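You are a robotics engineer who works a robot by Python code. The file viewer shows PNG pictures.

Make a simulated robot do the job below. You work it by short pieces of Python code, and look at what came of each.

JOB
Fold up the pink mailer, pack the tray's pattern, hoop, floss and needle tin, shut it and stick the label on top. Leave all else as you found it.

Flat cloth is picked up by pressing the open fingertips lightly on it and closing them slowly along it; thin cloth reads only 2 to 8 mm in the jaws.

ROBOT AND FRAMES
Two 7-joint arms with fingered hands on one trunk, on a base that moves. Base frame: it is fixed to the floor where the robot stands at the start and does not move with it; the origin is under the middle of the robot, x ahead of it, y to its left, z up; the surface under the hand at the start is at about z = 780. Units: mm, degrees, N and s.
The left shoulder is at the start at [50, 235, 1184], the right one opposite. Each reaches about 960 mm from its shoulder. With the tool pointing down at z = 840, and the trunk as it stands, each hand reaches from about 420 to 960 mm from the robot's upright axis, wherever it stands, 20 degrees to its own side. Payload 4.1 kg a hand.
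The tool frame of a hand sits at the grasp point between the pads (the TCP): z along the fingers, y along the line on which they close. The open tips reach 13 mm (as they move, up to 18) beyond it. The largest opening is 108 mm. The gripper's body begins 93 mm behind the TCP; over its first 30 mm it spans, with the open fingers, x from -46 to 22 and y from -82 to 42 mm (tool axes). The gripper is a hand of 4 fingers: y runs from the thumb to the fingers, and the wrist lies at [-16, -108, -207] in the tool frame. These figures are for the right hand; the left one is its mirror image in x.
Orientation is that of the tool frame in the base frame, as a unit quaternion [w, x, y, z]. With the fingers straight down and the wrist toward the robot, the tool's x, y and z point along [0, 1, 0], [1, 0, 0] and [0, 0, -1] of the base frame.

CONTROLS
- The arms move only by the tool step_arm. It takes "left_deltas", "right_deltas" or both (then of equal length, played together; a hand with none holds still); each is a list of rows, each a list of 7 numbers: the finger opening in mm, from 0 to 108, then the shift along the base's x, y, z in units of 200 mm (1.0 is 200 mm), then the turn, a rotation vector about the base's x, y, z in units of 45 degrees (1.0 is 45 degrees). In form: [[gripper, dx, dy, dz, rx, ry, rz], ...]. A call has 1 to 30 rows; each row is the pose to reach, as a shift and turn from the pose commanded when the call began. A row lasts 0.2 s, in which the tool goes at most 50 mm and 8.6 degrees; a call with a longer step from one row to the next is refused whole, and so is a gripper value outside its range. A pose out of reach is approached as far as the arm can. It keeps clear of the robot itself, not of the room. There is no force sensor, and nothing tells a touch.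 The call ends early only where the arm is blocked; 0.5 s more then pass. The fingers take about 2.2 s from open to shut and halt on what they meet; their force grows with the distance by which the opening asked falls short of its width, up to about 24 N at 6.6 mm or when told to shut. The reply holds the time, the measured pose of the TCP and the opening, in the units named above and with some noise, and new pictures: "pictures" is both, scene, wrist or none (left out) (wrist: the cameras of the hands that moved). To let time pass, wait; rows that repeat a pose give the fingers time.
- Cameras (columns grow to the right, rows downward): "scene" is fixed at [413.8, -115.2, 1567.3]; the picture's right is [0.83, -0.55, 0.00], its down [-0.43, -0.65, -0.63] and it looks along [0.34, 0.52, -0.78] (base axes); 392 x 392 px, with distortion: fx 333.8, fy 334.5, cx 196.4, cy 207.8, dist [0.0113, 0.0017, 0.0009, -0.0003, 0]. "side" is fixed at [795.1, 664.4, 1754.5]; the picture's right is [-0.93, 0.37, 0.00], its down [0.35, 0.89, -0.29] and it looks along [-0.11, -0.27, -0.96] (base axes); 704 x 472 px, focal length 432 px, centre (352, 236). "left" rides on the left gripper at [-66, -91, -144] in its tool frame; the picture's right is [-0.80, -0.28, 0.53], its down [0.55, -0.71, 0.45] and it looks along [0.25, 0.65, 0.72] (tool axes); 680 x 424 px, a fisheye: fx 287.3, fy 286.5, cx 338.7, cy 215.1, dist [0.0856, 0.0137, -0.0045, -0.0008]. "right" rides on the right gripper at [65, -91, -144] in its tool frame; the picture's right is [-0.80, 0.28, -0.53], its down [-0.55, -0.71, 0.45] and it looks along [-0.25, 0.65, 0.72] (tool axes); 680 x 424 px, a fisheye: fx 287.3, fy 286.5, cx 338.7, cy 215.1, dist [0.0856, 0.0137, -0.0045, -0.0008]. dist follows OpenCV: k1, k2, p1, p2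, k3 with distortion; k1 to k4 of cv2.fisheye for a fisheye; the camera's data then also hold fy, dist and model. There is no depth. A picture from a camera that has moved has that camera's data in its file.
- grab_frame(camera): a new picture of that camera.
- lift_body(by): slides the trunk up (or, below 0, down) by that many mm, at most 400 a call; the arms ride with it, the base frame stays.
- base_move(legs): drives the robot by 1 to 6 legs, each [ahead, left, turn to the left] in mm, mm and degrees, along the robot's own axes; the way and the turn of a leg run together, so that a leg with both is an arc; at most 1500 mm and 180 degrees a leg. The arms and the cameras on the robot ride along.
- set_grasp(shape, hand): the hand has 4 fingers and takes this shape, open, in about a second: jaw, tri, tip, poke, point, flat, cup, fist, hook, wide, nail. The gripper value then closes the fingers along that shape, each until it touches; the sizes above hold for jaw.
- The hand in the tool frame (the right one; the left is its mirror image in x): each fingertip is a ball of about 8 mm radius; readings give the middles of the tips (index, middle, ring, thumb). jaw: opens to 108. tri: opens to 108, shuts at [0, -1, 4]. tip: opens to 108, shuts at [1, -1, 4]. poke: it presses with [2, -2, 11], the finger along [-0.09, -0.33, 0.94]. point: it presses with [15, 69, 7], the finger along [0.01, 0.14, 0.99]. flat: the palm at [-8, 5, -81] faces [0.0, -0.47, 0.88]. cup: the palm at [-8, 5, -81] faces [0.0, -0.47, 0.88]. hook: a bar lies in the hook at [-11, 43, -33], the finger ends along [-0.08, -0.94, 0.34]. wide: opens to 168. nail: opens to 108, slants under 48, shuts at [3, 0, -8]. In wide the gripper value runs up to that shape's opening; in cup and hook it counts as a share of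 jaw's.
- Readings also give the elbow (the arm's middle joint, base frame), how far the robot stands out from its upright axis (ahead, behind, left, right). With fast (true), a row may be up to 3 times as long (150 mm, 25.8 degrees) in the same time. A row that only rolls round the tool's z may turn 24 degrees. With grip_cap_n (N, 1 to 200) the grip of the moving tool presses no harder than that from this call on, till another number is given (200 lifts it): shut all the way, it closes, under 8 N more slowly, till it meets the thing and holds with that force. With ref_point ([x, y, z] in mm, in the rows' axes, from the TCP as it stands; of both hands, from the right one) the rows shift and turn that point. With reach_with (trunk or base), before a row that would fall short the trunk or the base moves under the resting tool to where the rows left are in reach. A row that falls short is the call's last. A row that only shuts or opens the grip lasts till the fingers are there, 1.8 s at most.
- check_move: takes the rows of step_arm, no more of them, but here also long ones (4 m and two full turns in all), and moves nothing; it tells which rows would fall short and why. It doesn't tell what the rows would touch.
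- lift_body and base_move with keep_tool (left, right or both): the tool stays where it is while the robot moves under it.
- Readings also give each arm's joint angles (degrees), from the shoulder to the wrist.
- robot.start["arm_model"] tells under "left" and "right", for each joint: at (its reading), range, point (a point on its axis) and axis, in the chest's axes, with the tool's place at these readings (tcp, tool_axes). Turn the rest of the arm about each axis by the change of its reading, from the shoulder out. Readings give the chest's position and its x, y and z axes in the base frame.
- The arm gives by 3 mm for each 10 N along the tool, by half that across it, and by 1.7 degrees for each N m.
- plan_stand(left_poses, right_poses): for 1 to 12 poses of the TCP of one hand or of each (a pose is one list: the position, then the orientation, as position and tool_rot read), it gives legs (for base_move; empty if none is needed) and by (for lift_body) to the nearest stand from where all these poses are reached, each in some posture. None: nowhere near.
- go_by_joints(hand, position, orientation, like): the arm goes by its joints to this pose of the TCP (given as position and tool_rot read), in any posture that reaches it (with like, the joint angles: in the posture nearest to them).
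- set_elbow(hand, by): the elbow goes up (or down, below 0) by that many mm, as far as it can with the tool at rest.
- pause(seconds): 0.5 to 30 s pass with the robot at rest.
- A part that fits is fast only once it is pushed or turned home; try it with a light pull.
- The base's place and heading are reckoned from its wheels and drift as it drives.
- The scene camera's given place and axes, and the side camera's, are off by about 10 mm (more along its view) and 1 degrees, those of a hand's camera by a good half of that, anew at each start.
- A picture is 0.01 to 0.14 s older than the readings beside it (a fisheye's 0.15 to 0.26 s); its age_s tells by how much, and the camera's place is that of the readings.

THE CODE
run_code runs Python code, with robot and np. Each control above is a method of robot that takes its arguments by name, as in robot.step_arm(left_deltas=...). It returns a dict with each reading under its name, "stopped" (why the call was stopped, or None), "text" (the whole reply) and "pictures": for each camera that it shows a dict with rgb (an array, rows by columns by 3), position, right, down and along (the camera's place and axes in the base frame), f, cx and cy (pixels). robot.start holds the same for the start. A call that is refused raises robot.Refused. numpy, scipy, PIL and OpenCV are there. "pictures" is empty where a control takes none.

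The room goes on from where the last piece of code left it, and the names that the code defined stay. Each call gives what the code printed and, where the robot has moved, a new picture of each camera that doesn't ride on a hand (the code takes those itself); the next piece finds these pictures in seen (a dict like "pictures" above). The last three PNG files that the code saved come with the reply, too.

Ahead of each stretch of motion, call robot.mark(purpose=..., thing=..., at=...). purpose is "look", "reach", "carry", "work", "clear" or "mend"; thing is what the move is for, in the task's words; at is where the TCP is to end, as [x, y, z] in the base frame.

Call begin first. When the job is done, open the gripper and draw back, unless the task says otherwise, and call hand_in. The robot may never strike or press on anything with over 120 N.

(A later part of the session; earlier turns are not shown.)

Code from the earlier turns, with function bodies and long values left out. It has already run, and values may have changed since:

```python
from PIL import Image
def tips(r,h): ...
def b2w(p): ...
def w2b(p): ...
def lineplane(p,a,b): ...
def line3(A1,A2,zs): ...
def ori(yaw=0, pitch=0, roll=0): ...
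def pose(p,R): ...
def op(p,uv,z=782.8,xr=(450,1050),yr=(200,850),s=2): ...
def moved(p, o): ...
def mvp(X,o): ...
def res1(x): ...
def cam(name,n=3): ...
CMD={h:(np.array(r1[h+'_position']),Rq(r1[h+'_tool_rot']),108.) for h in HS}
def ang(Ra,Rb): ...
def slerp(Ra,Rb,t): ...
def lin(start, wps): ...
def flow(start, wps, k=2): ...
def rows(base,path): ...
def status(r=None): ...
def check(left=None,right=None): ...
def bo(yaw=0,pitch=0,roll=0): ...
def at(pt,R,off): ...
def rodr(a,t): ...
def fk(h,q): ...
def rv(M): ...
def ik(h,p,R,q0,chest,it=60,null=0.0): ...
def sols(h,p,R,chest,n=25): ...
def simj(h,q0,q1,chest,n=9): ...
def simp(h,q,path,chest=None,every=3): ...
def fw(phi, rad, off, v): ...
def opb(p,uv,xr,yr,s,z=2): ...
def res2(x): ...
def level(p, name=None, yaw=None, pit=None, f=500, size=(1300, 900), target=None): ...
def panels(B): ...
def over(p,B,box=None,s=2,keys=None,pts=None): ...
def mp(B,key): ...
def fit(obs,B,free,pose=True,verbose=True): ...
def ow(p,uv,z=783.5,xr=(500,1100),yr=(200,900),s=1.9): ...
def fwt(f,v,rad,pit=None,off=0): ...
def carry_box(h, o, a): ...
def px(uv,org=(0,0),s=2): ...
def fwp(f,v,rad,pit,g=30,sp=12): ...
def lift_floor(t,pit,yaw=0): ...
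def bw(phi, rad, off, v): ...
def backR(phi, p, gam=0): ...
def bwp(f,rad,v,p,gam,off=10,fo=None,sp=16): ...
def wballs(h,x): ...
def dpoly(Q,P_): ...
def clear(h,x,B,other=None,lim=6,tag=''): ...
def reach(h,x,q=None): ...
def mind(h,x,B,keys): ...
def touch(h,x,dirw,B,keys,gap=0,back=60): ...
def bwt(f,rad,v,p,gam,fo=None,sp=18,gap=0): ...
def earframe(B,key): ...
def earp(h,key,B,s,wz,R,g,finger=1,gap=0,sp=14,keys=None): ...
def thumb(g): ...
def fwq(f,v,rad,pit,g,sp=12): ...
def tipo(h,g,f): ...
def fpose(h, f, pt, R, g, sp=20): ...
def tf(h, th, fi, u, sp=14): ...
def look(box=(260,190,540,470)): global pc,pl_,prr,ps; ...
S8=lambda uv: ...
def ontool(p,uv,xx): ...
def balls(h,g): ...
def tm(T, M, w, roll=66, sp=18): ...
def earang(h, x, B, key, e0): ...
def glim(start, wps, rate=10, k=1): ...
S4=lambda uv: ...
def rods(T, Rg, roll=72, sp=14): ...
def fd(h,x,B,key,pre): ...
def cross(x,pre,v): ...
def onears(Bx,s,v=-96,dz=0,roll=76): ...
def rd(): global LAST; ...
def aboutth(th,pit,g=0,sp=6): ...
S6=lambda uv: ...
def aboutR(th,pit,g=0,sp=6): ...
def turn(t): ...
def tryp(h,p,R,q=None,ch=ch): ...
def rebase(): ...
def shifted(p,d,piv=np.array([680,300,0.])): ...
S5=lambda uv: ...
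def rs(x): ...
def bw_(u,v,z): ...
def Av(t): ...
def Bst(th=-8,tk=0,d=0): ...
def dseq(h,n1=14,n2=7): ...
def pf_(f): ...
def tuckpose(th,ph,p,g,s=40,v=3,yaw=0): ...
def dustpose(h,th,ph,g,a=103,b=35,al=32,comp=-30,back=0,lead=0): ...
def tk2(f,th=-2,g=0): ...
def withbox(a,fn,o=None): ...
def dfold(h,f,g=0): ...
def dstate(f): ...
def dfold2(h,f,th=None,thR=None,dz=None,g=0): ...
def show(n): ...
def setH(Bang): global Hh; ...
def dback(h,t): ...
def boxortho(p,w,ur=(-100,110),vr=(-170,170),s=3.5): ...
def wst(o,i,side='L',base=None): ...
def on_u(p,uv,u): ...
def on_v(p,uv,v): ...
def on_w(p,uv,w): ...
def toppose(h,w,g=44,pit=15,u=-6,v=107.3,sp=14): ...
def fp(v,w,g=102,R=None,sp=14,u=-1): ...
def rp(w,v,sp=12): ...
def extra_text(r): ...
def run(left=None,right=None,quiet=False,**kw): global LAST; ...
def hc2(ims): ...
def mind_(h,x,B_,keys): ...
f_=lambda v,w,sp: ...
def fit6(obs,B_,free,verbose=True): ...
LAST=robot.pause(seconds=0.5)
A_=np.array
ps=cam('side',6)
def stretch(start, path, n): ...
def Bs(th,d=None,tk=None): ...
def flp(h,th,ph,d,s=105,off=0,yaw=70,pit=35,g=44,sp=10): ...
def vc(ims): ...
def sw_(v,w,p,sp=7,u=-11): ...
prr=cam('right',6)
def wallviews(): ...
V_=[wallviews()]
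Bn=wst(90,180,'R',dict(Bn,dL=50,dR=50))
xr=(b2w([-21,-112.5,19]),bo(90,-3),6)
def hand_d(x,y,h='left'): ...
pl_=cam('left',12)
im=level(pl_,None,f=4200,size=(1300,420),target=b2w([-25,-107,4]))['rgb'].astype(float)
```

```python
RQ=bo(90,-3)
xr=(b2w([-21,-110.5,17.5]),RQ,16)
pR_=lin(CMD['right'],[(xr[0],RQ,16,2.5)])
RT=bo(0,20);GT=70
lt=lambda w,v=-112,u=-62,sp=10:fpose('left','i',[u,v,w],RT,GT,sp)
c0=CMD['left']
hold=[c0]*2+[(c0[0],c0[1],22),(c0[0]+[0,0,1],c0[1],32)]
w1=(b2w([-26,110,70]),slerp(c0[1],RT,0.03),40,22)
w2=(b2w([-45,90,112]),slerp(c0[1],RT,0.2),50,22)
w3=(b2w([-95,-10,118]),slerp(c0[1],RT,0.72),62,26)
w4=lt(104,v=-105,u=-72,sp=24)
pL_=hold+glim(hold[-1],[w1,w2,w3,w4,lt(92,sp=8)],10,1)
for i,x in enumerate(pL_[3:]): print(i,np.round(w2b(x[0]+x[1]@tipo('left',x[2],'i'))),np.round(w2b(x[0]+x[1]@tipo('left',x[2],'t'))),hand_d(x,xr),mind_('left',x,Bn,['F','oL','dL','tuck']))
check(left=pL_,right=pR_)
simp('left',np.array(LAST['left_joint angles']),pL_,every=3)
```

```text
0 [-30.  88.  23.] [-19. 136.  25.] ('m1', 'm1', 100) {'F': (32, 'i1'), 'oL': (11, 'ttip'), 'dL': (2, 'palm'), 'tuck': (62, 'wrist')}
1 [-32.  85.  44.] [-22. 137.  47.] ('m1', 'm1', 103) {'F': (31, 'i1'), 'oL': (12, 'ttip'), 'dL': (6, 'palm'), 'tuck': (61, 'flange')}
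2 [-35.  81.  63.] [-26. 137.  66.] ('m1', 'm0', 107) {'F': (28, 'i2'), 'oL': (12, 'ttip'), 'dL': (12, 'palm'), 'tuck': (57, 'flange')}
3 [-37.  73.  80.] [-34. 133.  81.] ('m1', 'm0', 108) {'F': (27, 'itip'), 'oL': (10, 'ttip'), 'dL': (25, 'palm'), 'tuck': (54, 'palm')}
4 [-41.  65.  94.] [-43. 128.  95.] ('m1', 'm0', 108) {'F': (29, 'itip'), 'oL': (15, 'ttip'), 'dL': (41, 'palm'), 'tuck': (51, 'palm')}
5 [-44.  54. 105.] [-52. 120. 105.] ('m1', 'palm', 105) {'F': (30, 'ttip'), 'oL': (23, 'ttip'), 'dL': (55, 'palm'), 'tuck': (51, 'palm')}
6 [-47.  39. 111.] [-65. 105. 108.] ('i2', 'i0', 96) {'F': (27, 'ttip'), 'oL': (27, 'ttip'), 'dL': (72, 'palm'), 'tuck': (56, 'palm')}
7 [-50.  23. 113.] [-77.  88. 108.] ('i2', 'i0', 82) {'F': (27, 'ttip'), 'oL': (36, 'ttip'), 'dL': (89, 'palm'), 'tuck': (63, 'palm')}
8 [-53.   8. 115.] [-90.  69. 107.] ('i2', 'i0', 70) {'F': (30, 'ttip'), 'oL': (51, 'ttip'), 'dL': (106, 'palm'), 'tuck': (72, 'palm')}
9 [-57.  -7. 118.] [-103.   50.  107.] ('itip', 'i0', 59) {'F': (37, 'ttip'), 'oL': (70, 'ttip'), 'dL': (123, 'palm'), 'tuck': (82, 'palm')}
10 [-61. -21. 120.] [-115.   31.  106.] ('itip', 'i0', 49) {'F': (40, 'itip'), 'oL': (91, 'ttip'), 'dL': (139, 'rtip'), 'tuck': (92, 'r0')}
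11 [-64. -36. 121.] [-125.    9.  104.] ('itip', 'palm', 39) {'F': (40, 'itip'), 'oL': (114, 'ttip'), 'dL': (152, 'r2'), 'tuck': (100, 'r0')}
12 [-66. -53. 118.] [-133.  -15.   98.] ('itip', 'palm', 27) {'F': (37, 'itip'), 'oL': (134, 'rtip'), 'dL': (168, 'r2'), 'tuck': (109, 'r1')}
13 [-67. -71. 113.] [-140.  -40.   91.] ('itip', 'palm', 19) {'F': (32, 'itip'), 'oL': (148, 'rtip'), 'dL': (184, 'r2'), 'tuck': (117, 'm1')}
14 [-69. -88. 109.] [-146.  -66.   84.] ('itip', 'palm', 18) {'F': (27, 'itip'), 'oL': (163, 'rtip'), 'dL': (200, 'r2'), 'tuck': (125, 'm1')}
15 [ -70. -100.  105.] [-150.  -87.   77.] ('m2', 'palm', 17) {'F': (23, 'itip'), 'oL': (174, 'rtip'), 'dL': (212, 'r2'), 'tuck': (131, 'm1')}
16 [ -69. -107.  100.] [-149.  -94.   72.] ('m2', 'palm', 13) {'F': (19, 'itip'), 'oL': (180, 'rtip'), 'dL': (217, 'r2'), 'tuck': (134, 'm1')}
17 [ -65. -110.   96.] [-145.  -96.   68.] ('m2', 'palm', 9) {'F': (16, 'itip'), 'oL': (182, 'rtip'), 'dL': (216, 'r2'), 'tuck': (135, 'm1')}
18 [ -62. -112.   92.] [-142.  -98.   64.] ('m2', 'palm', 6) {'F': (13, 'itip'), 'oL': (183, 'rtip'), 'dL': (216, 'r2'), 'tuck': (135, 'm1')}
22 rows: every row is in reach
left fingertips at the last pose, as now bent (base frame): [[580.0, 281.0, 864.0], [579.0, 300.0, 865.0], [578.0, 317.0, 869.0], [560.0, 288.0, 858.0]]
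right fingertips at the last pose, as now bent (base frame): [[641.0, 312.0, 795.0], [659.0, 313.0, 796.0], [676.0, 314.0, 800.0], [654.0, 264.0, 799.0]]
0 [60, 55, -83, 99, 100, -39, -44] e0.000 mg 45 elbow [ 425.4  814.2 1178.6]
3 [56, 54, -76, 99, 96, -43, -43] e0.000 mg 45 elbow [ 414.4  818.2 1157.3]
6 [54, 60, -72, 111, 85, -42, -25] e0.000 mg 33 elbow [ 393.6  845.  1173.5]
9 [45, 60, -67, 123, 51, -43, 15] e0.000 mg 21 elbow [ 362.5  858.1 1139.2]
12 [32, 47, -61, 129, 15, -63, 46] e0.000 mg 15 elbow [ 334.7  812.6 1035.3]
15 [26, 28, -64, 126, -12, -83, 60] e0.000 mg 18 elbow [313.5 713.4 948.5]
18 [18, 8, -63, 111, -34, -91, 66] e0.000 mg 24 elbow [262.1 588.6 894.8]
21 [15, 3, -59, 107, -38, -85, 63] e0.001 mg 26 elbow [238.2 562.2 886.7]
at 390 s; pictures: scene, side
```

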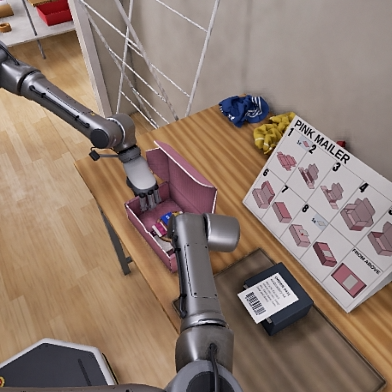

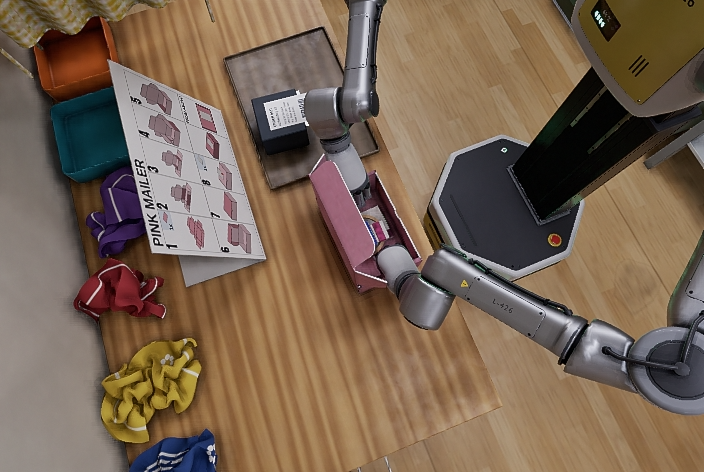

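```python
robot.mark(purpose='work',thing="mailer's right side wall: hold it lightly",at=xr[0].tolist())
run(right=pR_,grip_cap_n=4)
print(w2b(tips(LAST,'right')))
pL_=[(c0[0]+[0,0,0],c0[1],30)]+glim((c0[0],c0[1],30),[w1,w2,w3,w4,lt(93,u=-64,sp=8)],10,1)
robot.mark(purpose='reach',thing="mailer's right side wall: its top",at=pL_[-1][0].tolist())
run(left=pL_,grip_cap_n=200)
print(w2b(tips(LAST,'right')),w2b(tips(LAST,'left')))
look()
over(ps,Bn,(260,125,430,315),5,keys=['F','oL','oR']).save('a.png')
qc=level(prr,'c.png',f=1100,size=(1200,900),target=b2w([-45,-112,60]))
ql2=level(pl_,'b.png',f=1400,size=(1200,900),target=b2w([-60,-112,70]))
```

```text
left pos [641.6 507.4 809.5] box [-20.8 109.3  27.9] err [ 0.3 -2.1  1.4] rot [-0.1 -0.1  0.1] gap 6.9 q [63, 55, -86, 100, 101, -37, -43]
right pos [650.9 287.6 800.8] box [ -22.2 -110.6   19.2] err [-1.2 -0.2  1.7] rot [ 0.2  0.3 -0.2] gap 24.0 q [54, 37, -68, 92, 84, -54, -36]
[[ -30.2  -91.7   14.2]
 [ -12.2  -91.8   14. ]
 [   4.7  -92.    18.3]
 [ -22.5 -127.4   17.5]]
left pos [568.8 290.5 866.1] box [-104.1 -103.7   84.5] err [ 0.8 -0.7  2.1] rot [ 0.3  0.5 -0. ] gap 68.6 q [32, 14, -75, 111, -23, -99, 83]
right pos [652.1 287.2 801.2] box [ -21.1 -111.1   19.6] err [-0.  -0.6  2.1] rot [ 0.4  0.3 -0.2] gap 13.6 q [54, 37, -68, 92, 84, -54, -37]
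[[ -30.2  -97.5   14.1]
 [ -11.6  -96.2   14.5]
 [   5.6  -92.5   18.9]
 [ -21.2 -126.9   17.6]] [[ -63.3 -113.6   95. ]
 [ -63.4  -94.9   94.6]
 [ -63.   -75.7   99.8]
 [-144.3  -99.    68.4]]
at 397 s; pictures: scene, side, a.png, c.png, b.png
```

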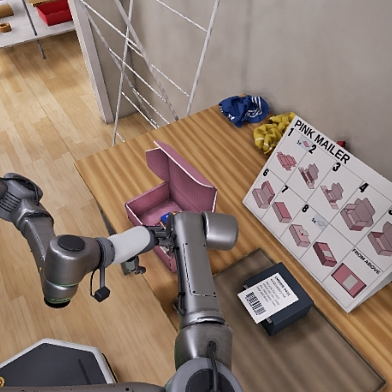

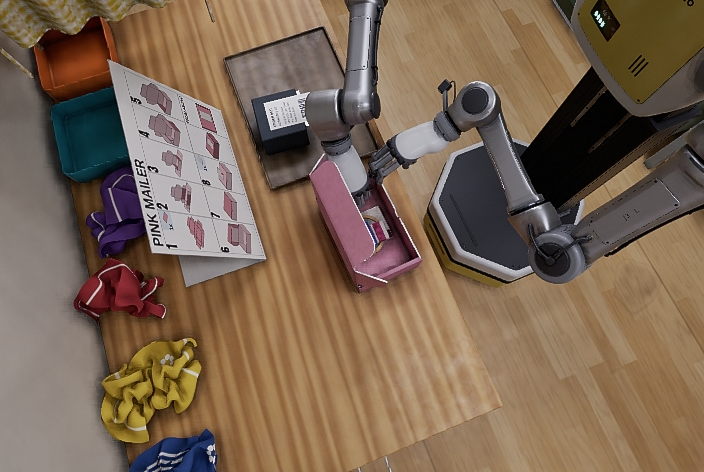

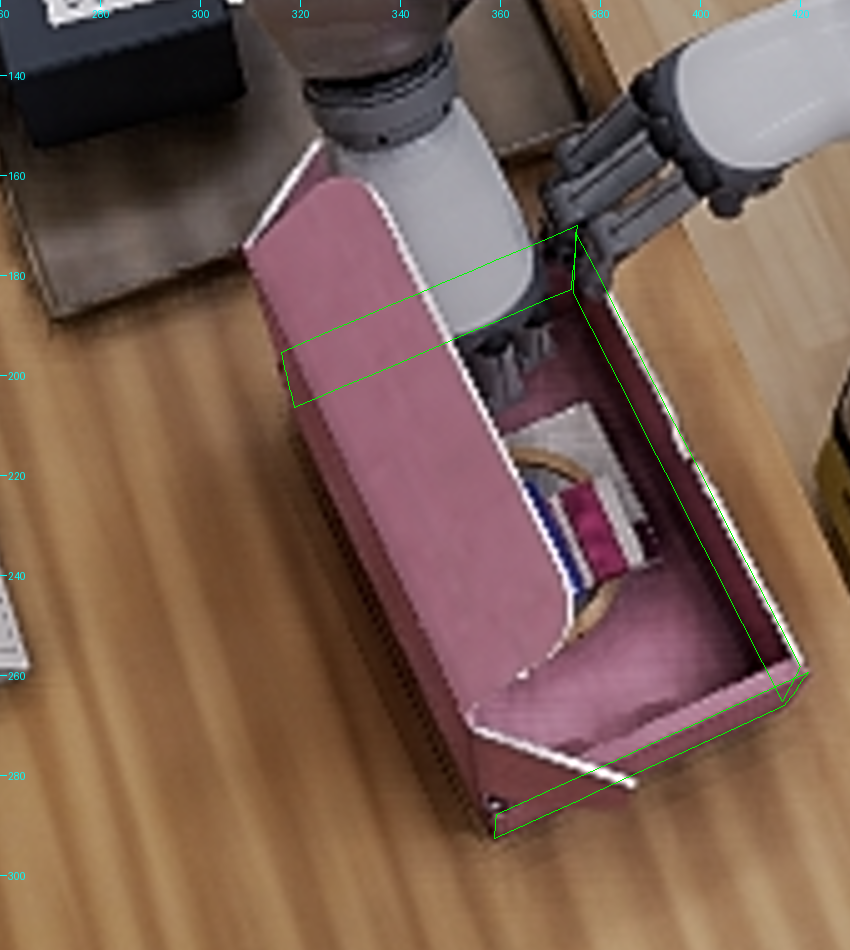

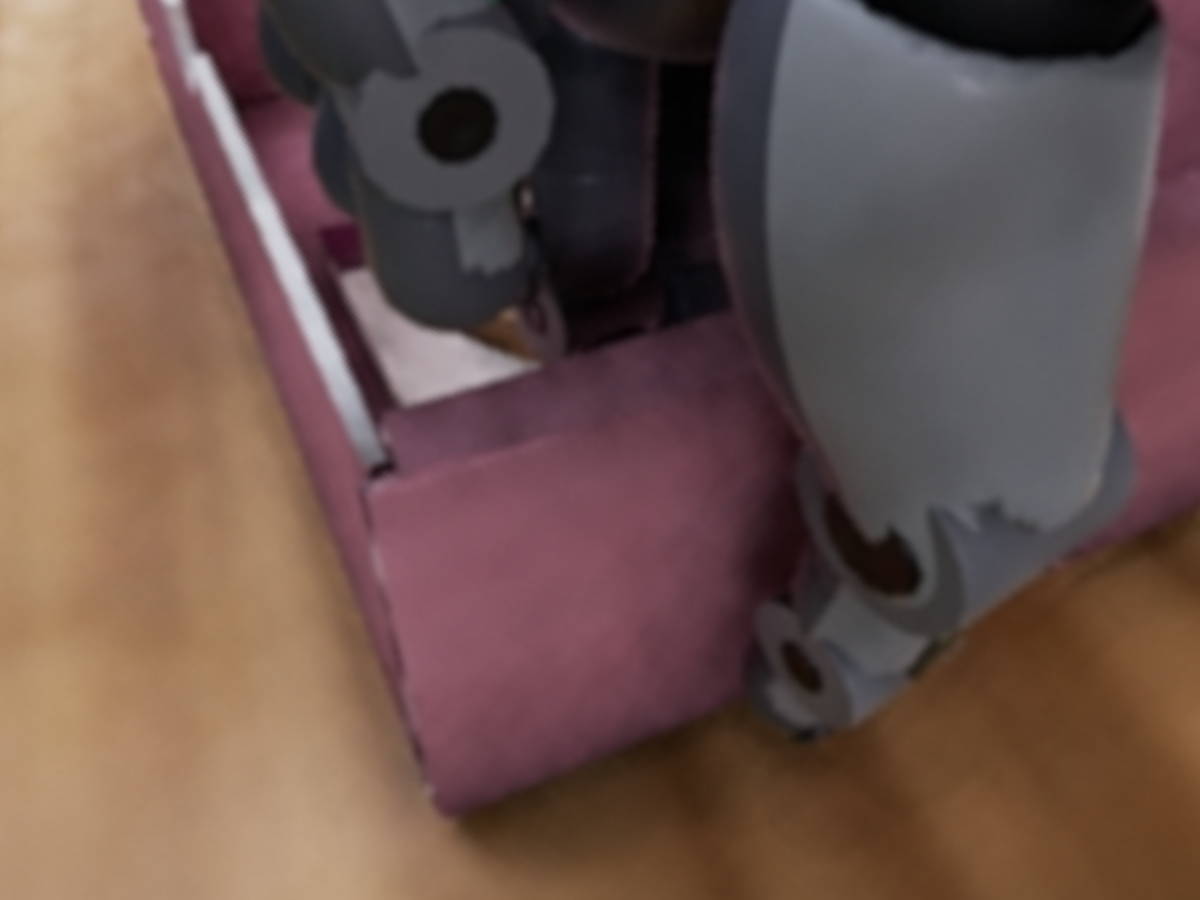

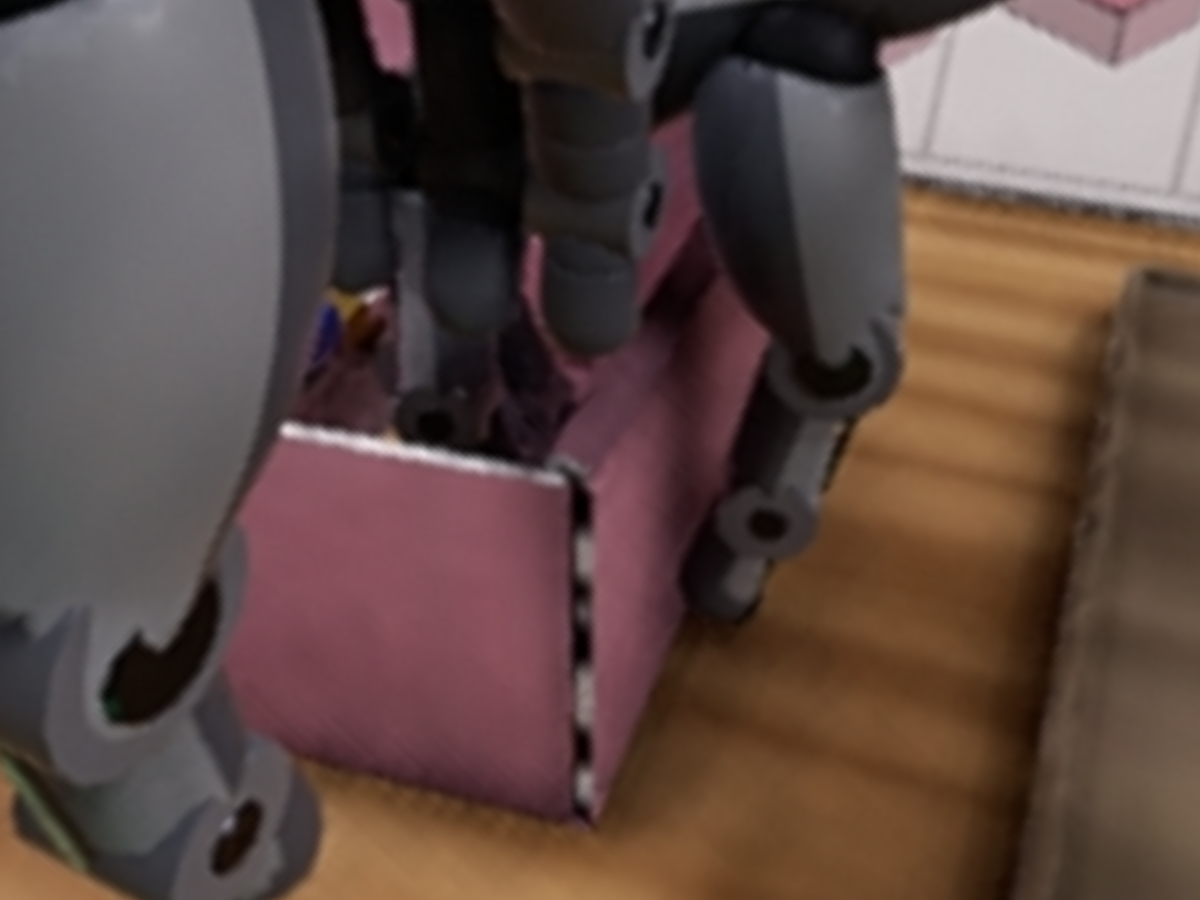

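```python
pl_=cam('left',10);pE0=pl_
qe=level(pl_,'a.png',f=4000,size=(1000,900),target=b2w([-68,-112,80]))
for n_,uv,u_ in [('inner',(556,460),-71),('outer',(594,478),-73),('Ftop',(567,482),-73),('tip',(591,306),-63.3),('foot',(598,825),-74)]:
    print(n_,on_u(ql2,A_(uv,float),u_))
```

```text
inner [ -71.  -108.7   74.5]
outer [ -73.  -115.3   74. ]
Ftop [ -73.  -111.1   72.3]
tip [ -63.3 -111.7   96.8]
foot [ -74.  -116.1    1.2]
at 397 s; pictures: a.png
```

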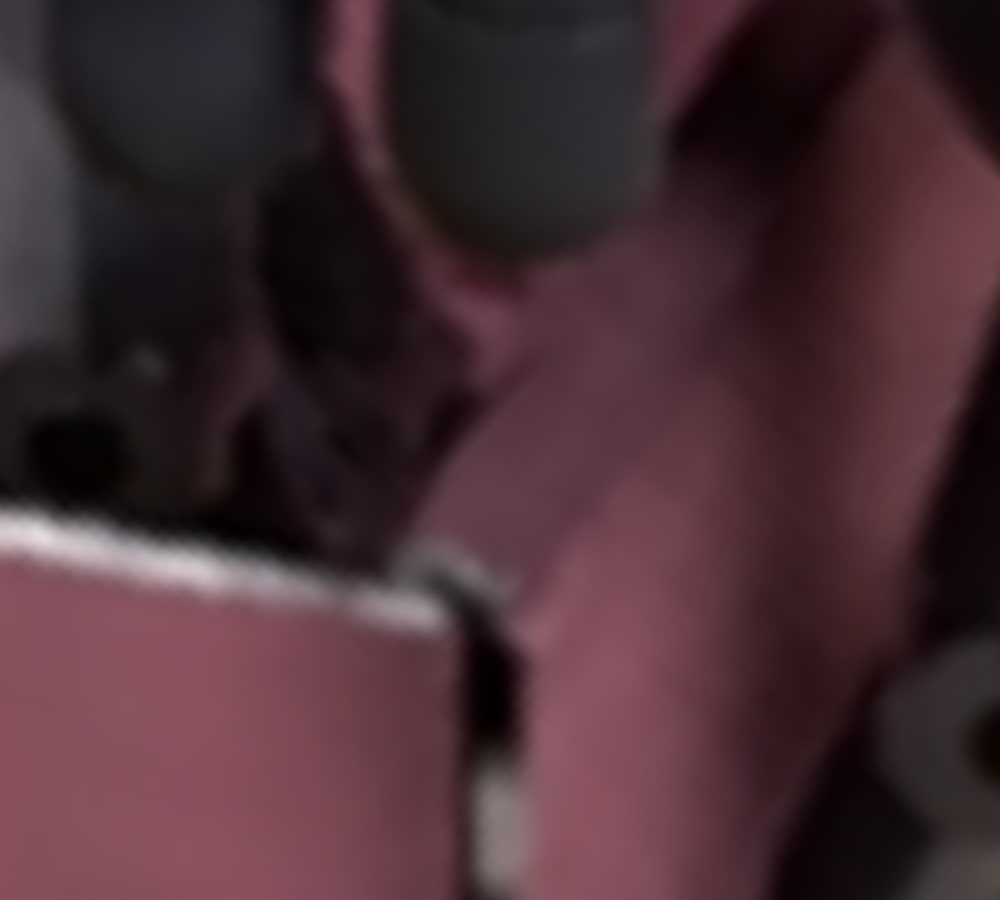

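```python
def endview():
    p=cam('left',6);return Image.fromarray(level(p,None,f=3000,size=(430,520),target=b2w([-70,-112,76]))['rgb'])
E_=[endview()]
robot.mark(purpose='work',thing="mailer's right side wall: press its top down",at=lt(74)[0].tolist())
run(left=lin(CMD['left'],[lt(85,v=-111,u=-63,sp=4.1),lt(78,v=-111,u=-63,sp=3.6)]))
print(w2b(tips(LAST,'left'))[0],w2b(tips(LAST,'right')))
E_.append(endview())
robot.mark(purpose='work',thing="mailer's right side wall: press the inner wall out against the ears",at=b2w([-21,-112.5,17]).tolist())
run(right=[(b2w([-21,-111.5,17.3]),RQ,8),(b2w([-21,-112.5,17]),RQ,0),(b2w([-21,-112.5,17]),RQ,0)],grip_cap_n=16)
print(w2b(tips(LAST,'left'))[0],w2b(tips(LAST,'right')))
E_.append(endview())
hc2(E_).save('a.png')
prr=cam('right',6)
qc=level(prr,'c.png',f=1600,size=(1000,800),target=b2w([-55,-112,60]))
```

```text
left pos [568.4 291.  852.1] box [-104.5 -103.2   70.5] err [-0.6 -1.2  3.1] rot [ 0.2  0.2 -0. ] gap 68.6 q [31, 14, -76, 109, -24, -97, 84]
right pos [652.  287.2 801.3] box [ -21.2 -111.1   19.7] err [-0.1 -0.6  2.2] rot [ 0.4  0.3 -0.2] gap 13.5 q [54, 37, -68, 92, 84, -54, -37]
[ -62.5 -112.6   80.9] [[ -30.3  -97.5   14.2]
 [ -11.7  -96.2   14.6]
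 [   5.5  -92.5   19. ]
 [ -21.3 -126.9   17.7]]
left pos [568.3 291.3 851.1] box [-104.6 -102.9   69.5] err [-0.7 -0.9  2.1] rot [0.4 0.  0.1] gap 68.6 q [31, 14, -76, 109, -24, -97, 84]
right pos [649.9 286.9 800.9] box [ -23.3 -111.3   19.3] err [-2.3  1.1  2.3] rot [ 0.4  0.3 -0.2] gap 9.1 q [54, 37, -68, 92, 84, -54, -37]
[ -62.6 -112.2   80. ] [[ -32.  -101.4   16. ]
 [ -14.1 -101.5   16. ]
 [   3.4  -99.5   19.5]
 [ -24.8 -120.6   17.5]]
at 400 s; pictures: scene, side, a.png, c.png
```

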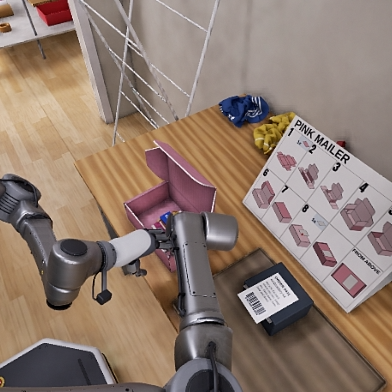

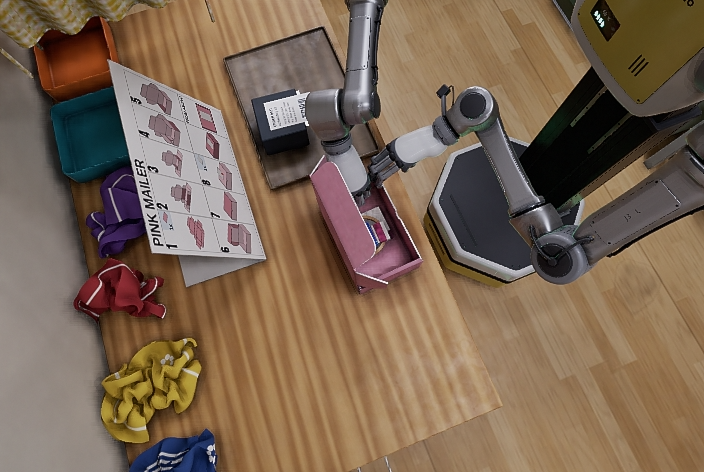

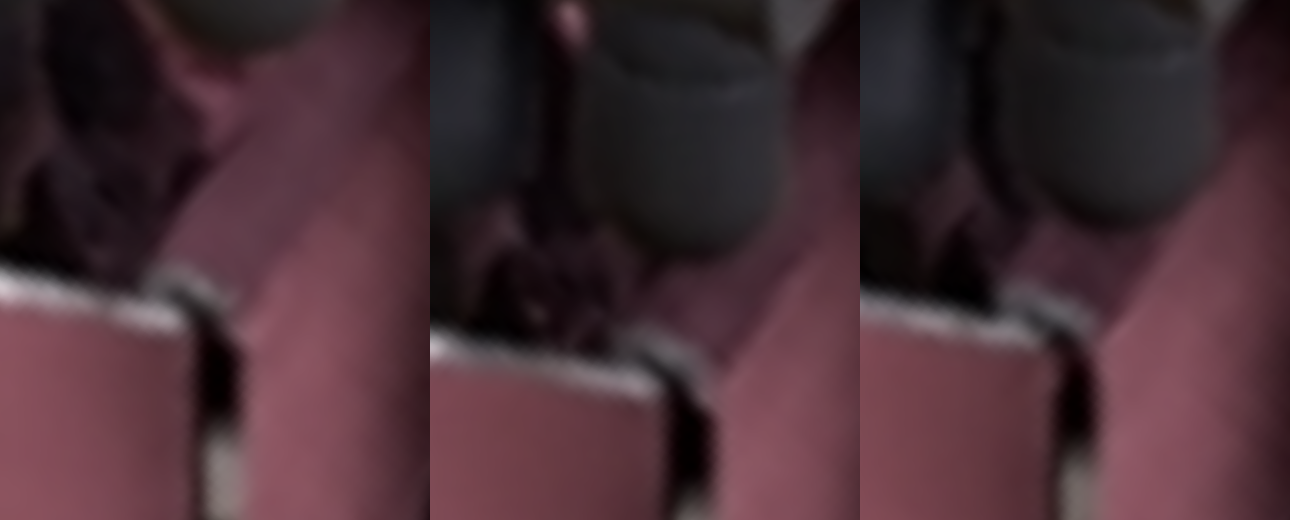

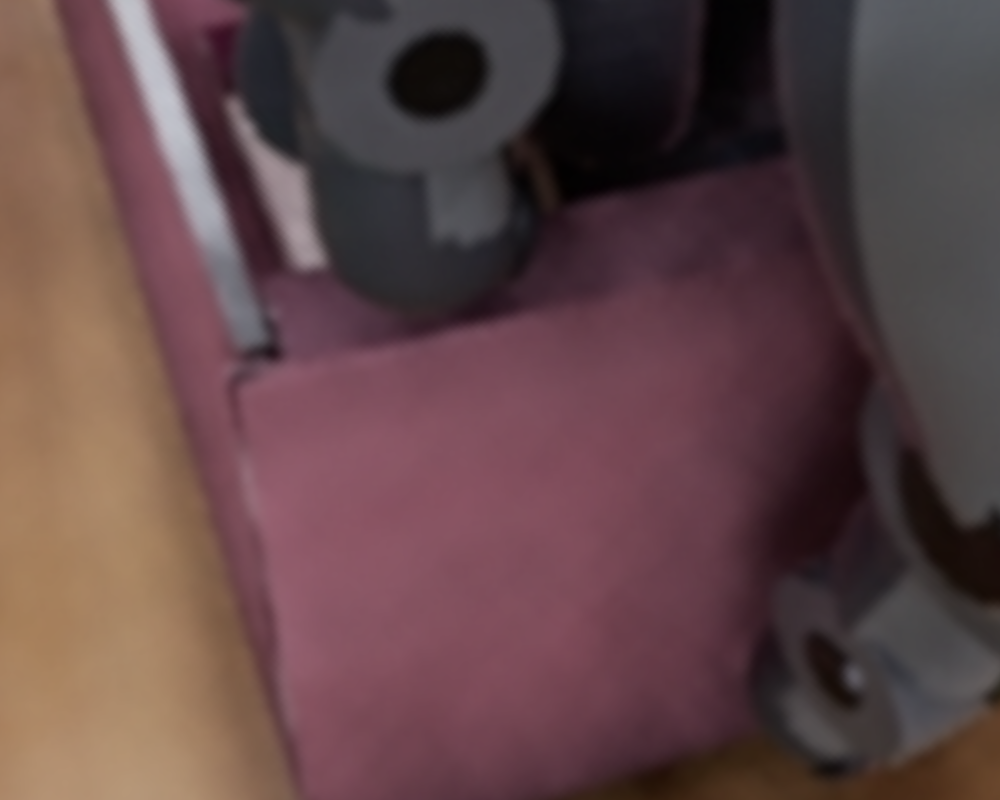

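```python
robot.mark(purpose='work',thing="mailer's right side wall: press its top down",at=lt(70)[0].tolist())
run(left=lin(CMD['left'],[lt(78,v=-109.3,u=-63,sp=2),lt(70,v=-109.3,u=-63,sp=2.1)]))
print(w2b(tips(LAST,'left')),LAST['left_fingertips'],w2b(tips(LAST,'right')))
E_.append(endview())
hc2([E_[0],E_[2],E_[3]]).save('a.png')
prr=cam('right',6)
qc=level(prr,'c.png',f=1600,size=(1000,800),target=b2w([-55,-112,60]))
```

```text
left pos [567.3 292.4 850.1] box [-105.5 -101.8   68.5] err [-1.6 -1.5  9.1] rot [ 0.2 -1.  -0.1] gap 70.2 q [31, 15, -77, 108, -25, -96, 85]
right pos [650.5 287.  801.2] box [ -22.7 -111.2   19.6] err [-1.7  1.2  2.6] rot [ 0.4  0.3 -0.2] gap 8.2 q [54, 36, -68, 92, 84, -54, -37]
[[ -63.2 -110.9   79.7]
 [ -65.1  -93.    79.6]
 [ -64.7  -73.8   84.8]
 [-145.3  -97.    51.4]] [[-9.0, 43.5, 4.7], [8.9, 41.7, 4.2], [28.1, 43.8, -0.5], [4.6, -43.3, 1.7]] [[ -31.9 -100.8   15.6]
 [ -12.  -101.    17.1]
 [   3.9 -101.1   18.7]
 [ -23.7 -121.7   17.7]]
at 401 s; pictures: scene, side, a.png, c.png
```

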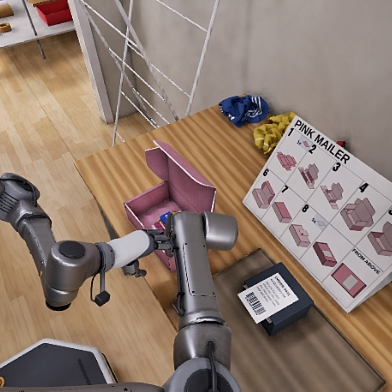

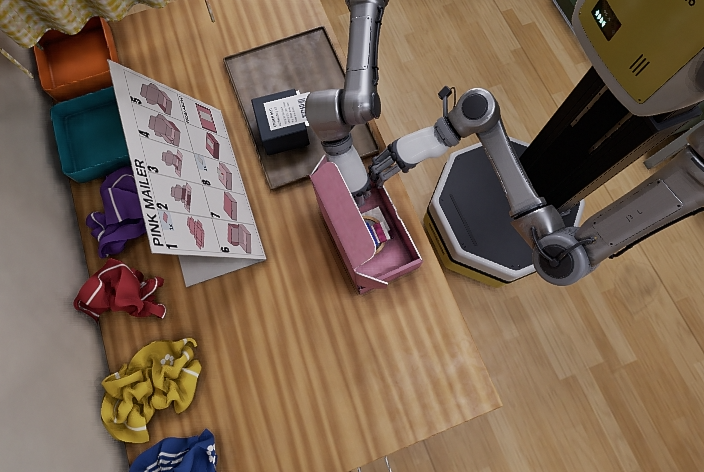

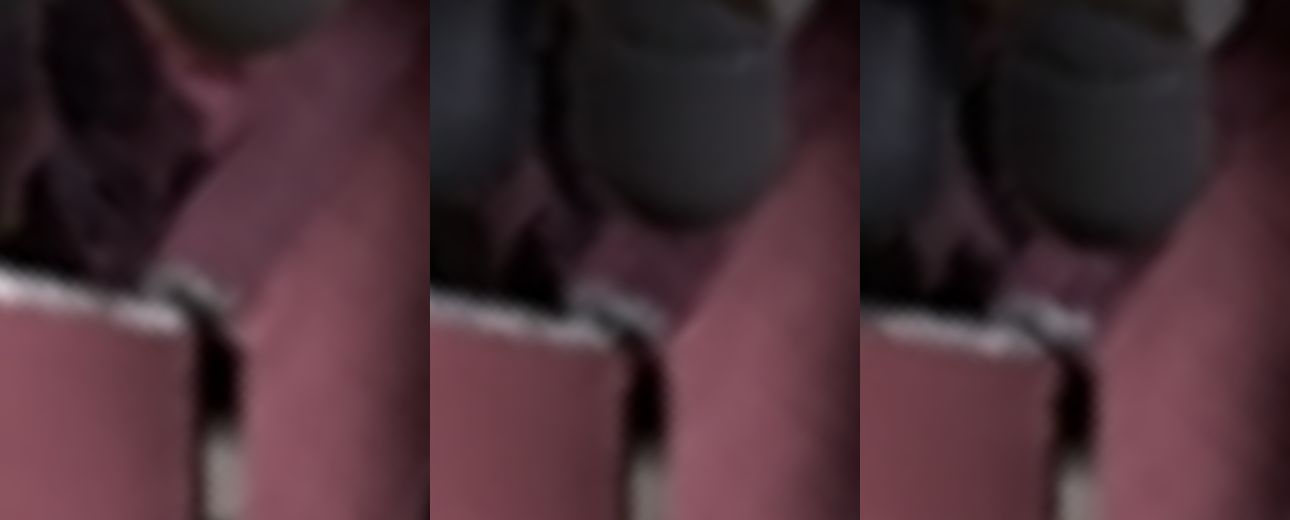

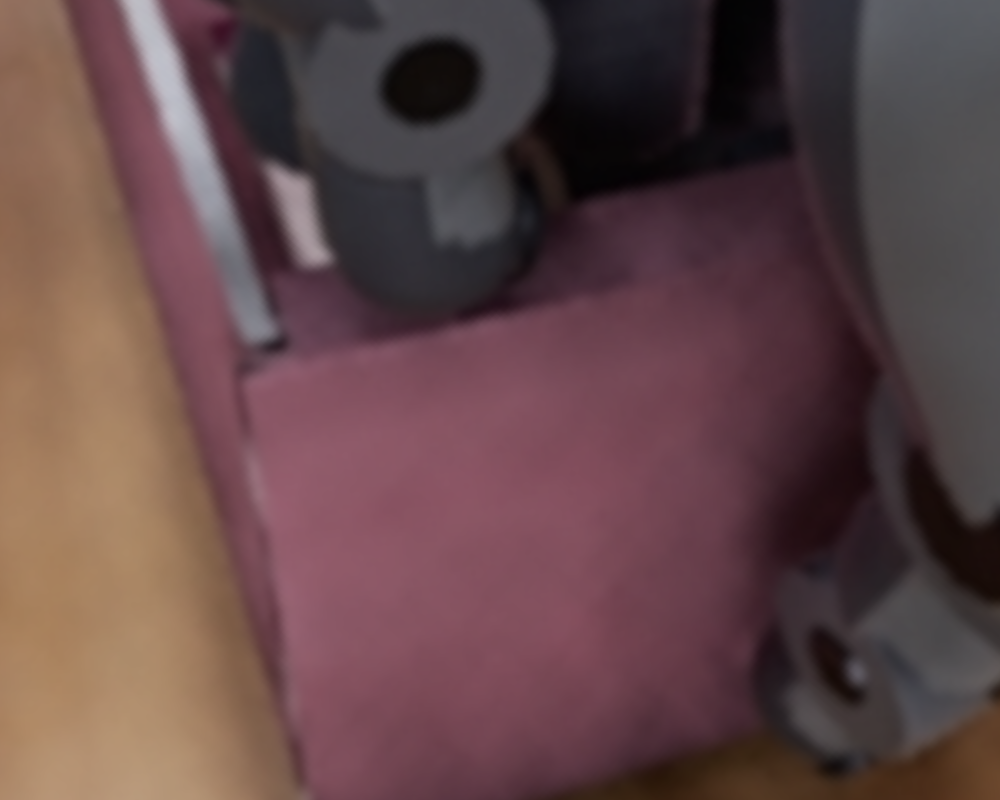

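```python
robot.mark(purpose='work',thing="mailer's right side wall: press the inner wall out and down",at=b2w([-21,-112.5,11]).tolist())
run(right=lin(CMD['right'],[(b2w([-21,-112.5,10.5]),RQ,0,2.3)]))
print(w2b(tips(LAST,'left'))[0],w2b(tips(LAST,'right')))
E_.append(endview())
run(right=[(b2w([-21,-112,13]),RQ,14),(b2w([-21,-111.5,15]),RQ,24),(b2w([-21,-111.5,16]),RQ,24),(b2w([-21,-111.5,17]),RQ,24)])
print(w2b(tips(LAST,'left'))[0],w2b(tips(LAST,'right')))
E_.append(endview())
hc2([E_[3],E_[4],E_[5]]).save('a.png')
prr=cam('right',6)
qc=level(prr,'c.png',f=1600,size=(1000,800),target=b2w([-55,-112,60]))
```

```text
left pos [567.6 292.4 849.8] box [-105.2 -101.8   68.2] err [-1.3 -1.5  8.8] rot [ 0.2 -1.  -0.1] gap 69.7 q [31, 15, -77, 108, -25, -96, 85]
right pos [651.3 285.9 799.4] box [ -21.9 -112.4   17.8] err [-0.9  0.1  7.3] rot [ 0.5  0.2 -0.1] gap 8.0 q [54, 36, -68, 92, 84, -54, -37]
[ -63.  -110.3   80.3] [[ -30.6 -102.8   13.7]
 [ -11.3 -102.1   15.3]
 [   5.  -102.7   18.3]
 [ -22.8 -122.2   16.6]]
left pos [569.1 292.2 849.9] box [-103.7 -102.1   68.3] err [ 0.2 -1.7  8.9] rot [ 0. -1. -0.] gap 68.7 q [31, 15, -77, 108, -26, -96, 85]
right pos [652.1 286.9 800.6] box [ -21.1 -111.4   19. ] err [-0.1  0.1  2. ] rot [ 0.4  0.2 -0.1] gap 22.9 q [54, 37, -69, 92, 84, -53, -37]
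[ -62.9 -111.4   79.6] [[ -29.6  -91.1   14.2]
 [ -11.2  -92.5   13.7]
 [   5.6  -91.4   17.7]
 [ -20.8 -132.6   16.9]]
at 404 s; pictures: scene, side, a.png, c.png
```

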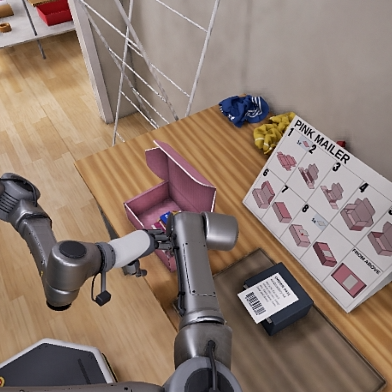

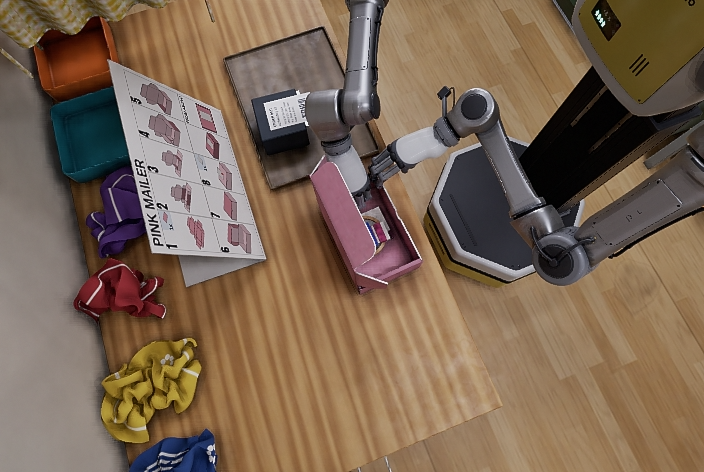

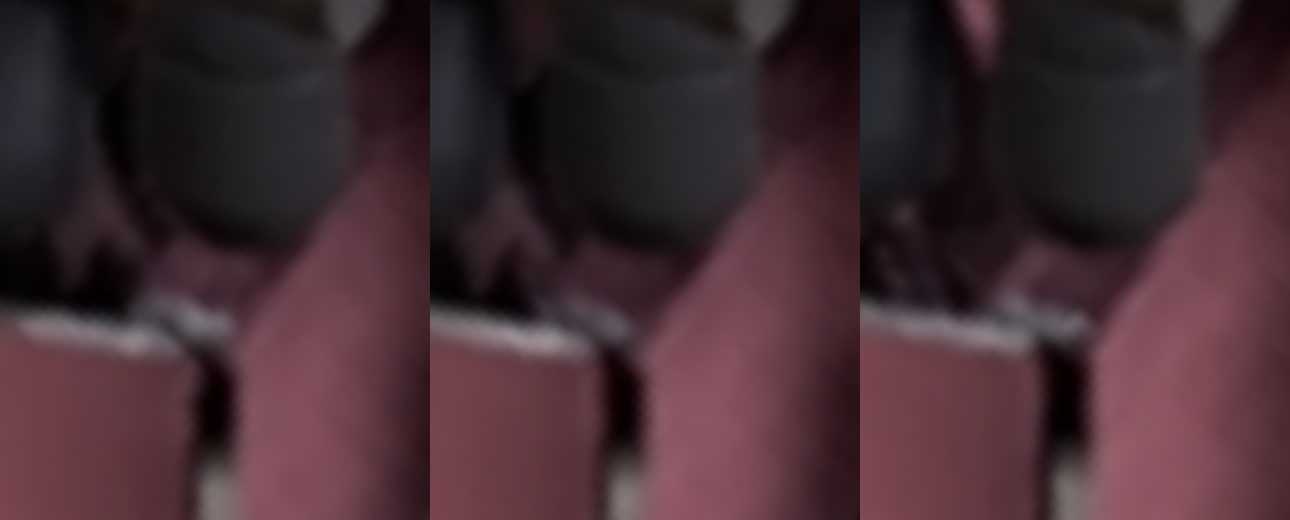

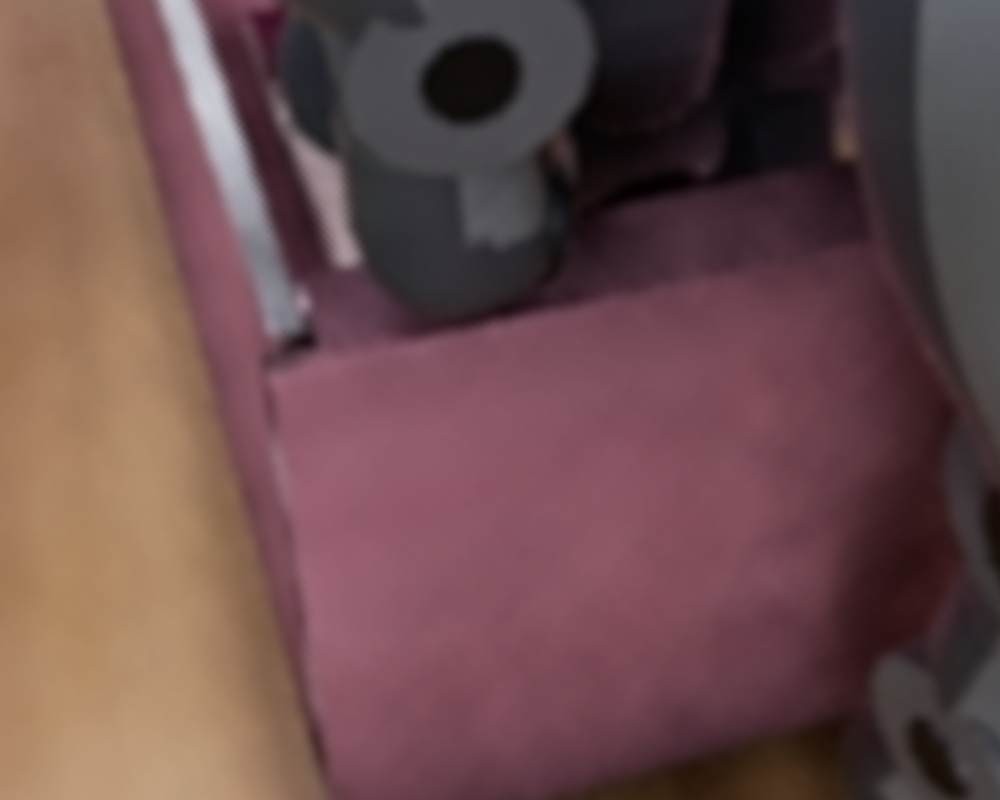

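```python
robot.mark(purpose='work',thing="mailer's right side wall: press its top home",at=lt(70,v=-105.5)[0].tolist())
run(left=lin(CMD['left'],[lt(79,v=-109.3,u=-63,sp=4.6),lt(79.5,v=-105.6,u=-63,sp=2),lt(76,v=-105.6,u=-63,sp=3.6)]))
print(w2b(tips(LAST,'left'))[0])
E_.append(endview())
run(left=lin(CMD['left'],[lt(69,v=-105.8,u=-63,sp=2.4)]))
print(w2b(tips(LAST,'left'))[0],w2b(tips(LAST,'right')))
E_.append(endview())
hc2([E_[5],E_[6],E_[7]]).save('a.png')
prr=cam('right',6)
qc=level(prr,'c.png',f=1600,size=(1000,800),target=b2w([-55,-112,60]))
```

```text
left pos [567.3 294.7 853.2] box [-105.4  -99.5   71.6] err [-1.4 -2.9  6.2] rot [ 0.2 -0.2 -0.3] gap 67.2 q [31, 15, -76, 109, -25, -96, 84]
right pos [651.2 287.7 799.5] box [ -21.9 -110.6   17.9] err [-1.   0.9  0.9] rot [ 0.4  0.3 -0.1] gap 22.9 q [54, 37, -69, 92, 84, -53, -37]
[ -67.4 -107.4   80.8]
left pos [568.  296.  849.3] box [-104.6  -98.2   67.7] err [-0.7 -1.4  9.3] rot [ 0.1 -0.9  0. ] gap 68.9 q [31, 15, -76, 108, -26, -96, 85]
right pos [650.9 288.1 799.7] box [ -22.2 -110.1   18.1] err [-1.3  1.3  1.1] rot [ 0.4  0.3 -0.1] gap 22.9 q [54, 37, -69, 92, 84, -53, -37]
[ -60.5 -107.2   79.5] [[ -30.7  -89.8   13.3]
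 [ -12.3  -91.3   12.8]
 [   4.5  -90.1   16.7]
 [ -21.9 -131.4   16. ]]
at 407 s; pictures: scene, side, a.png, c.png
```

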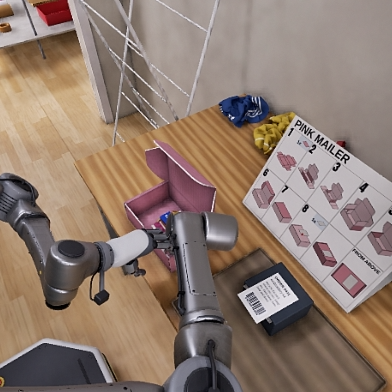

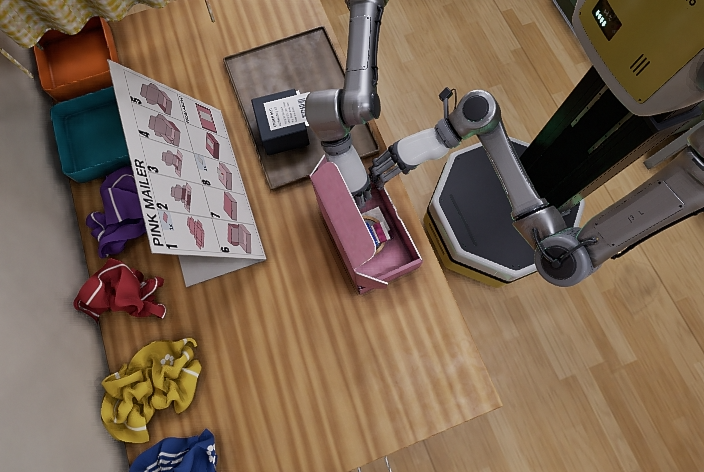

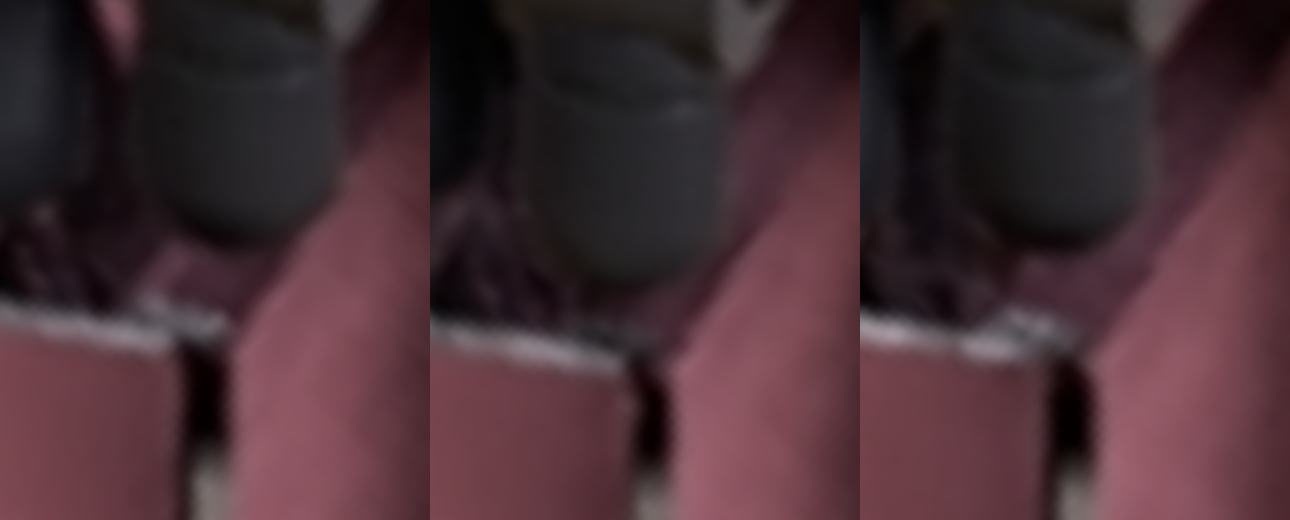

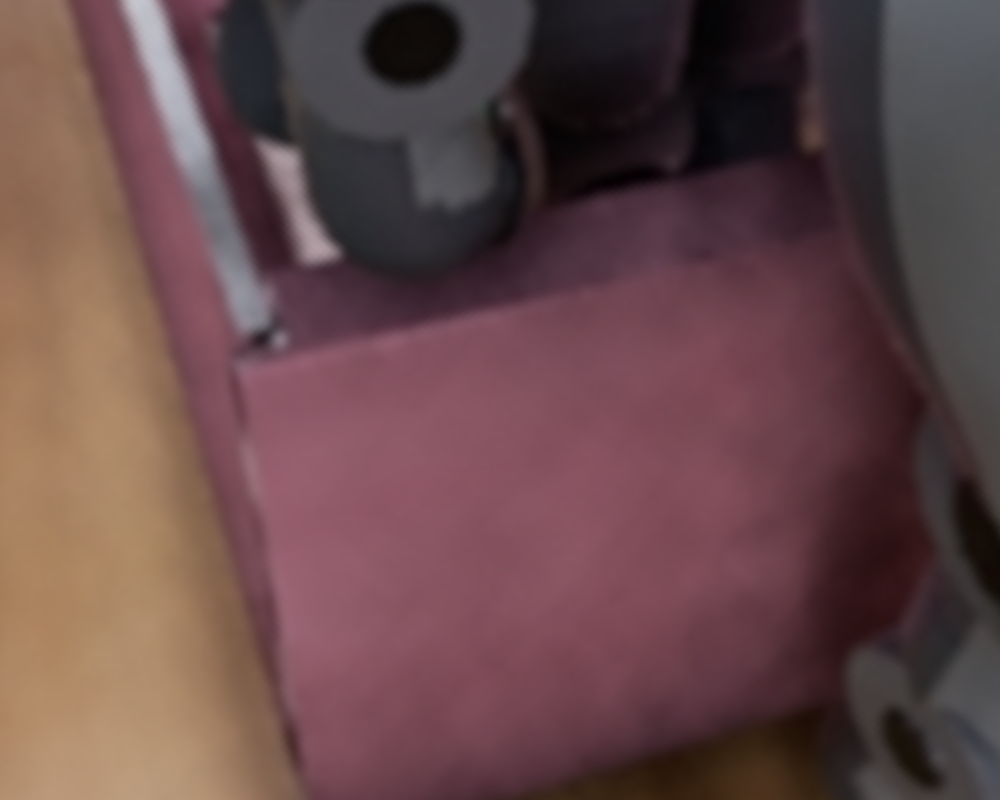

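```python
robot.mark(purpose='work',thing="mailer's right side wall: press the inner wall out against the ears",at=b2w([-21,-112.5,15]).tolist())
run(right=[(b2w([-21,-112,16.5]),RQ,12),(b2w([-21,-112.5,16]),RQ,0),(b2w([-21,-112.5,16]),RQ,0),(b2w([-21,-112.5,14]),RQ,0)],grip_cap_n=16)
print(w2b(tips(LAST,'left'))[0],w2b(tips(LAST,'right')))
E_.append(endview())
robot.mark(purpose='clear',thing="mailer's right side wall",at=lt(92)[0].tolist())
run(right=[(b2w([-21,-112,15.5]),RQ,30),(b2w([-21,-111.5,17]),RQ,30),(b2w([-21,-111,18]),RQ,30)],quiet=True)
run(left=lin(CMD['left'],[lt(80,v=-106,u=-63,sp=5.6),lt(93,v=-106,u=-66,sp=7)]))
print(w2b(tips(LAST,'left'))[0],w2b(tips(LAST,'right')))
E_.append(endview())
hc2([E_[0],E_[8],E_[9]]).save('a.png')
prr=cam('right',8);pl_=cam('left',10)
qc=level(prr,'c.png',f=1600,size=(1000,800),target=b2w([-55,-112,60]))
hc2([Image.fromarray(level(p,None,f=5000,size=(600,600),target=b2w([-70,-112,76]))['rgb']) for p in (pE0,pl_)]).save('b.png')
```

```text
left pos [568.5 294.7 849.7] box [-104.2  -99.5   68.1] err [-0.2 -2.7  9.7] rot [ 0.  -1.2  0.1] gap 70.1 q [31, 15, -76, 108, -26, -96, 85]
right pos [649.8 287.2 798.6] box [ -23.4 -111.    17. ] err [-2.4  1.4  3. ] rot [ 0.4  0.2 -0.1] gap 7.6 q [54, 36, -69, 92, 84, -53, -37]
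[ -61.6 -109.1   80. ] [[ -30.9 -100.9   12.4]
 [ -13.4 -100.2   11.6]
 [   3.8  -99.8   17.6]
 [ -24.8 -121.6   15.3]]
left pos [566.1 295.4 864.4] box [-106.6  -98.7   82.8] err [ 0.4 -1.7  0.4] rot [0.3 0.3 0.1] gap 67.7 q [32, 15, -75, 111, -24, -99, 83]
right pos [650.3 287.  803. ] box [ -22.9 -111.2   21.4] err [-1.8 -0.3  3.4] rot [ 0.4  0.3 -0.1] gap 30.2 q [54, 37, -69, 93, 84, -53, -36]
[ -66.2 -106.7   92.9] [[ -31.8  -89.3   16.4]
 [ -14.5  -89.    16.1]
 [   3.7  -88.7   19.2]
 [ -22.5 -134.3   19.6]]
at 411 s; pictures: scene, side, a.png, c.png, b.png
```

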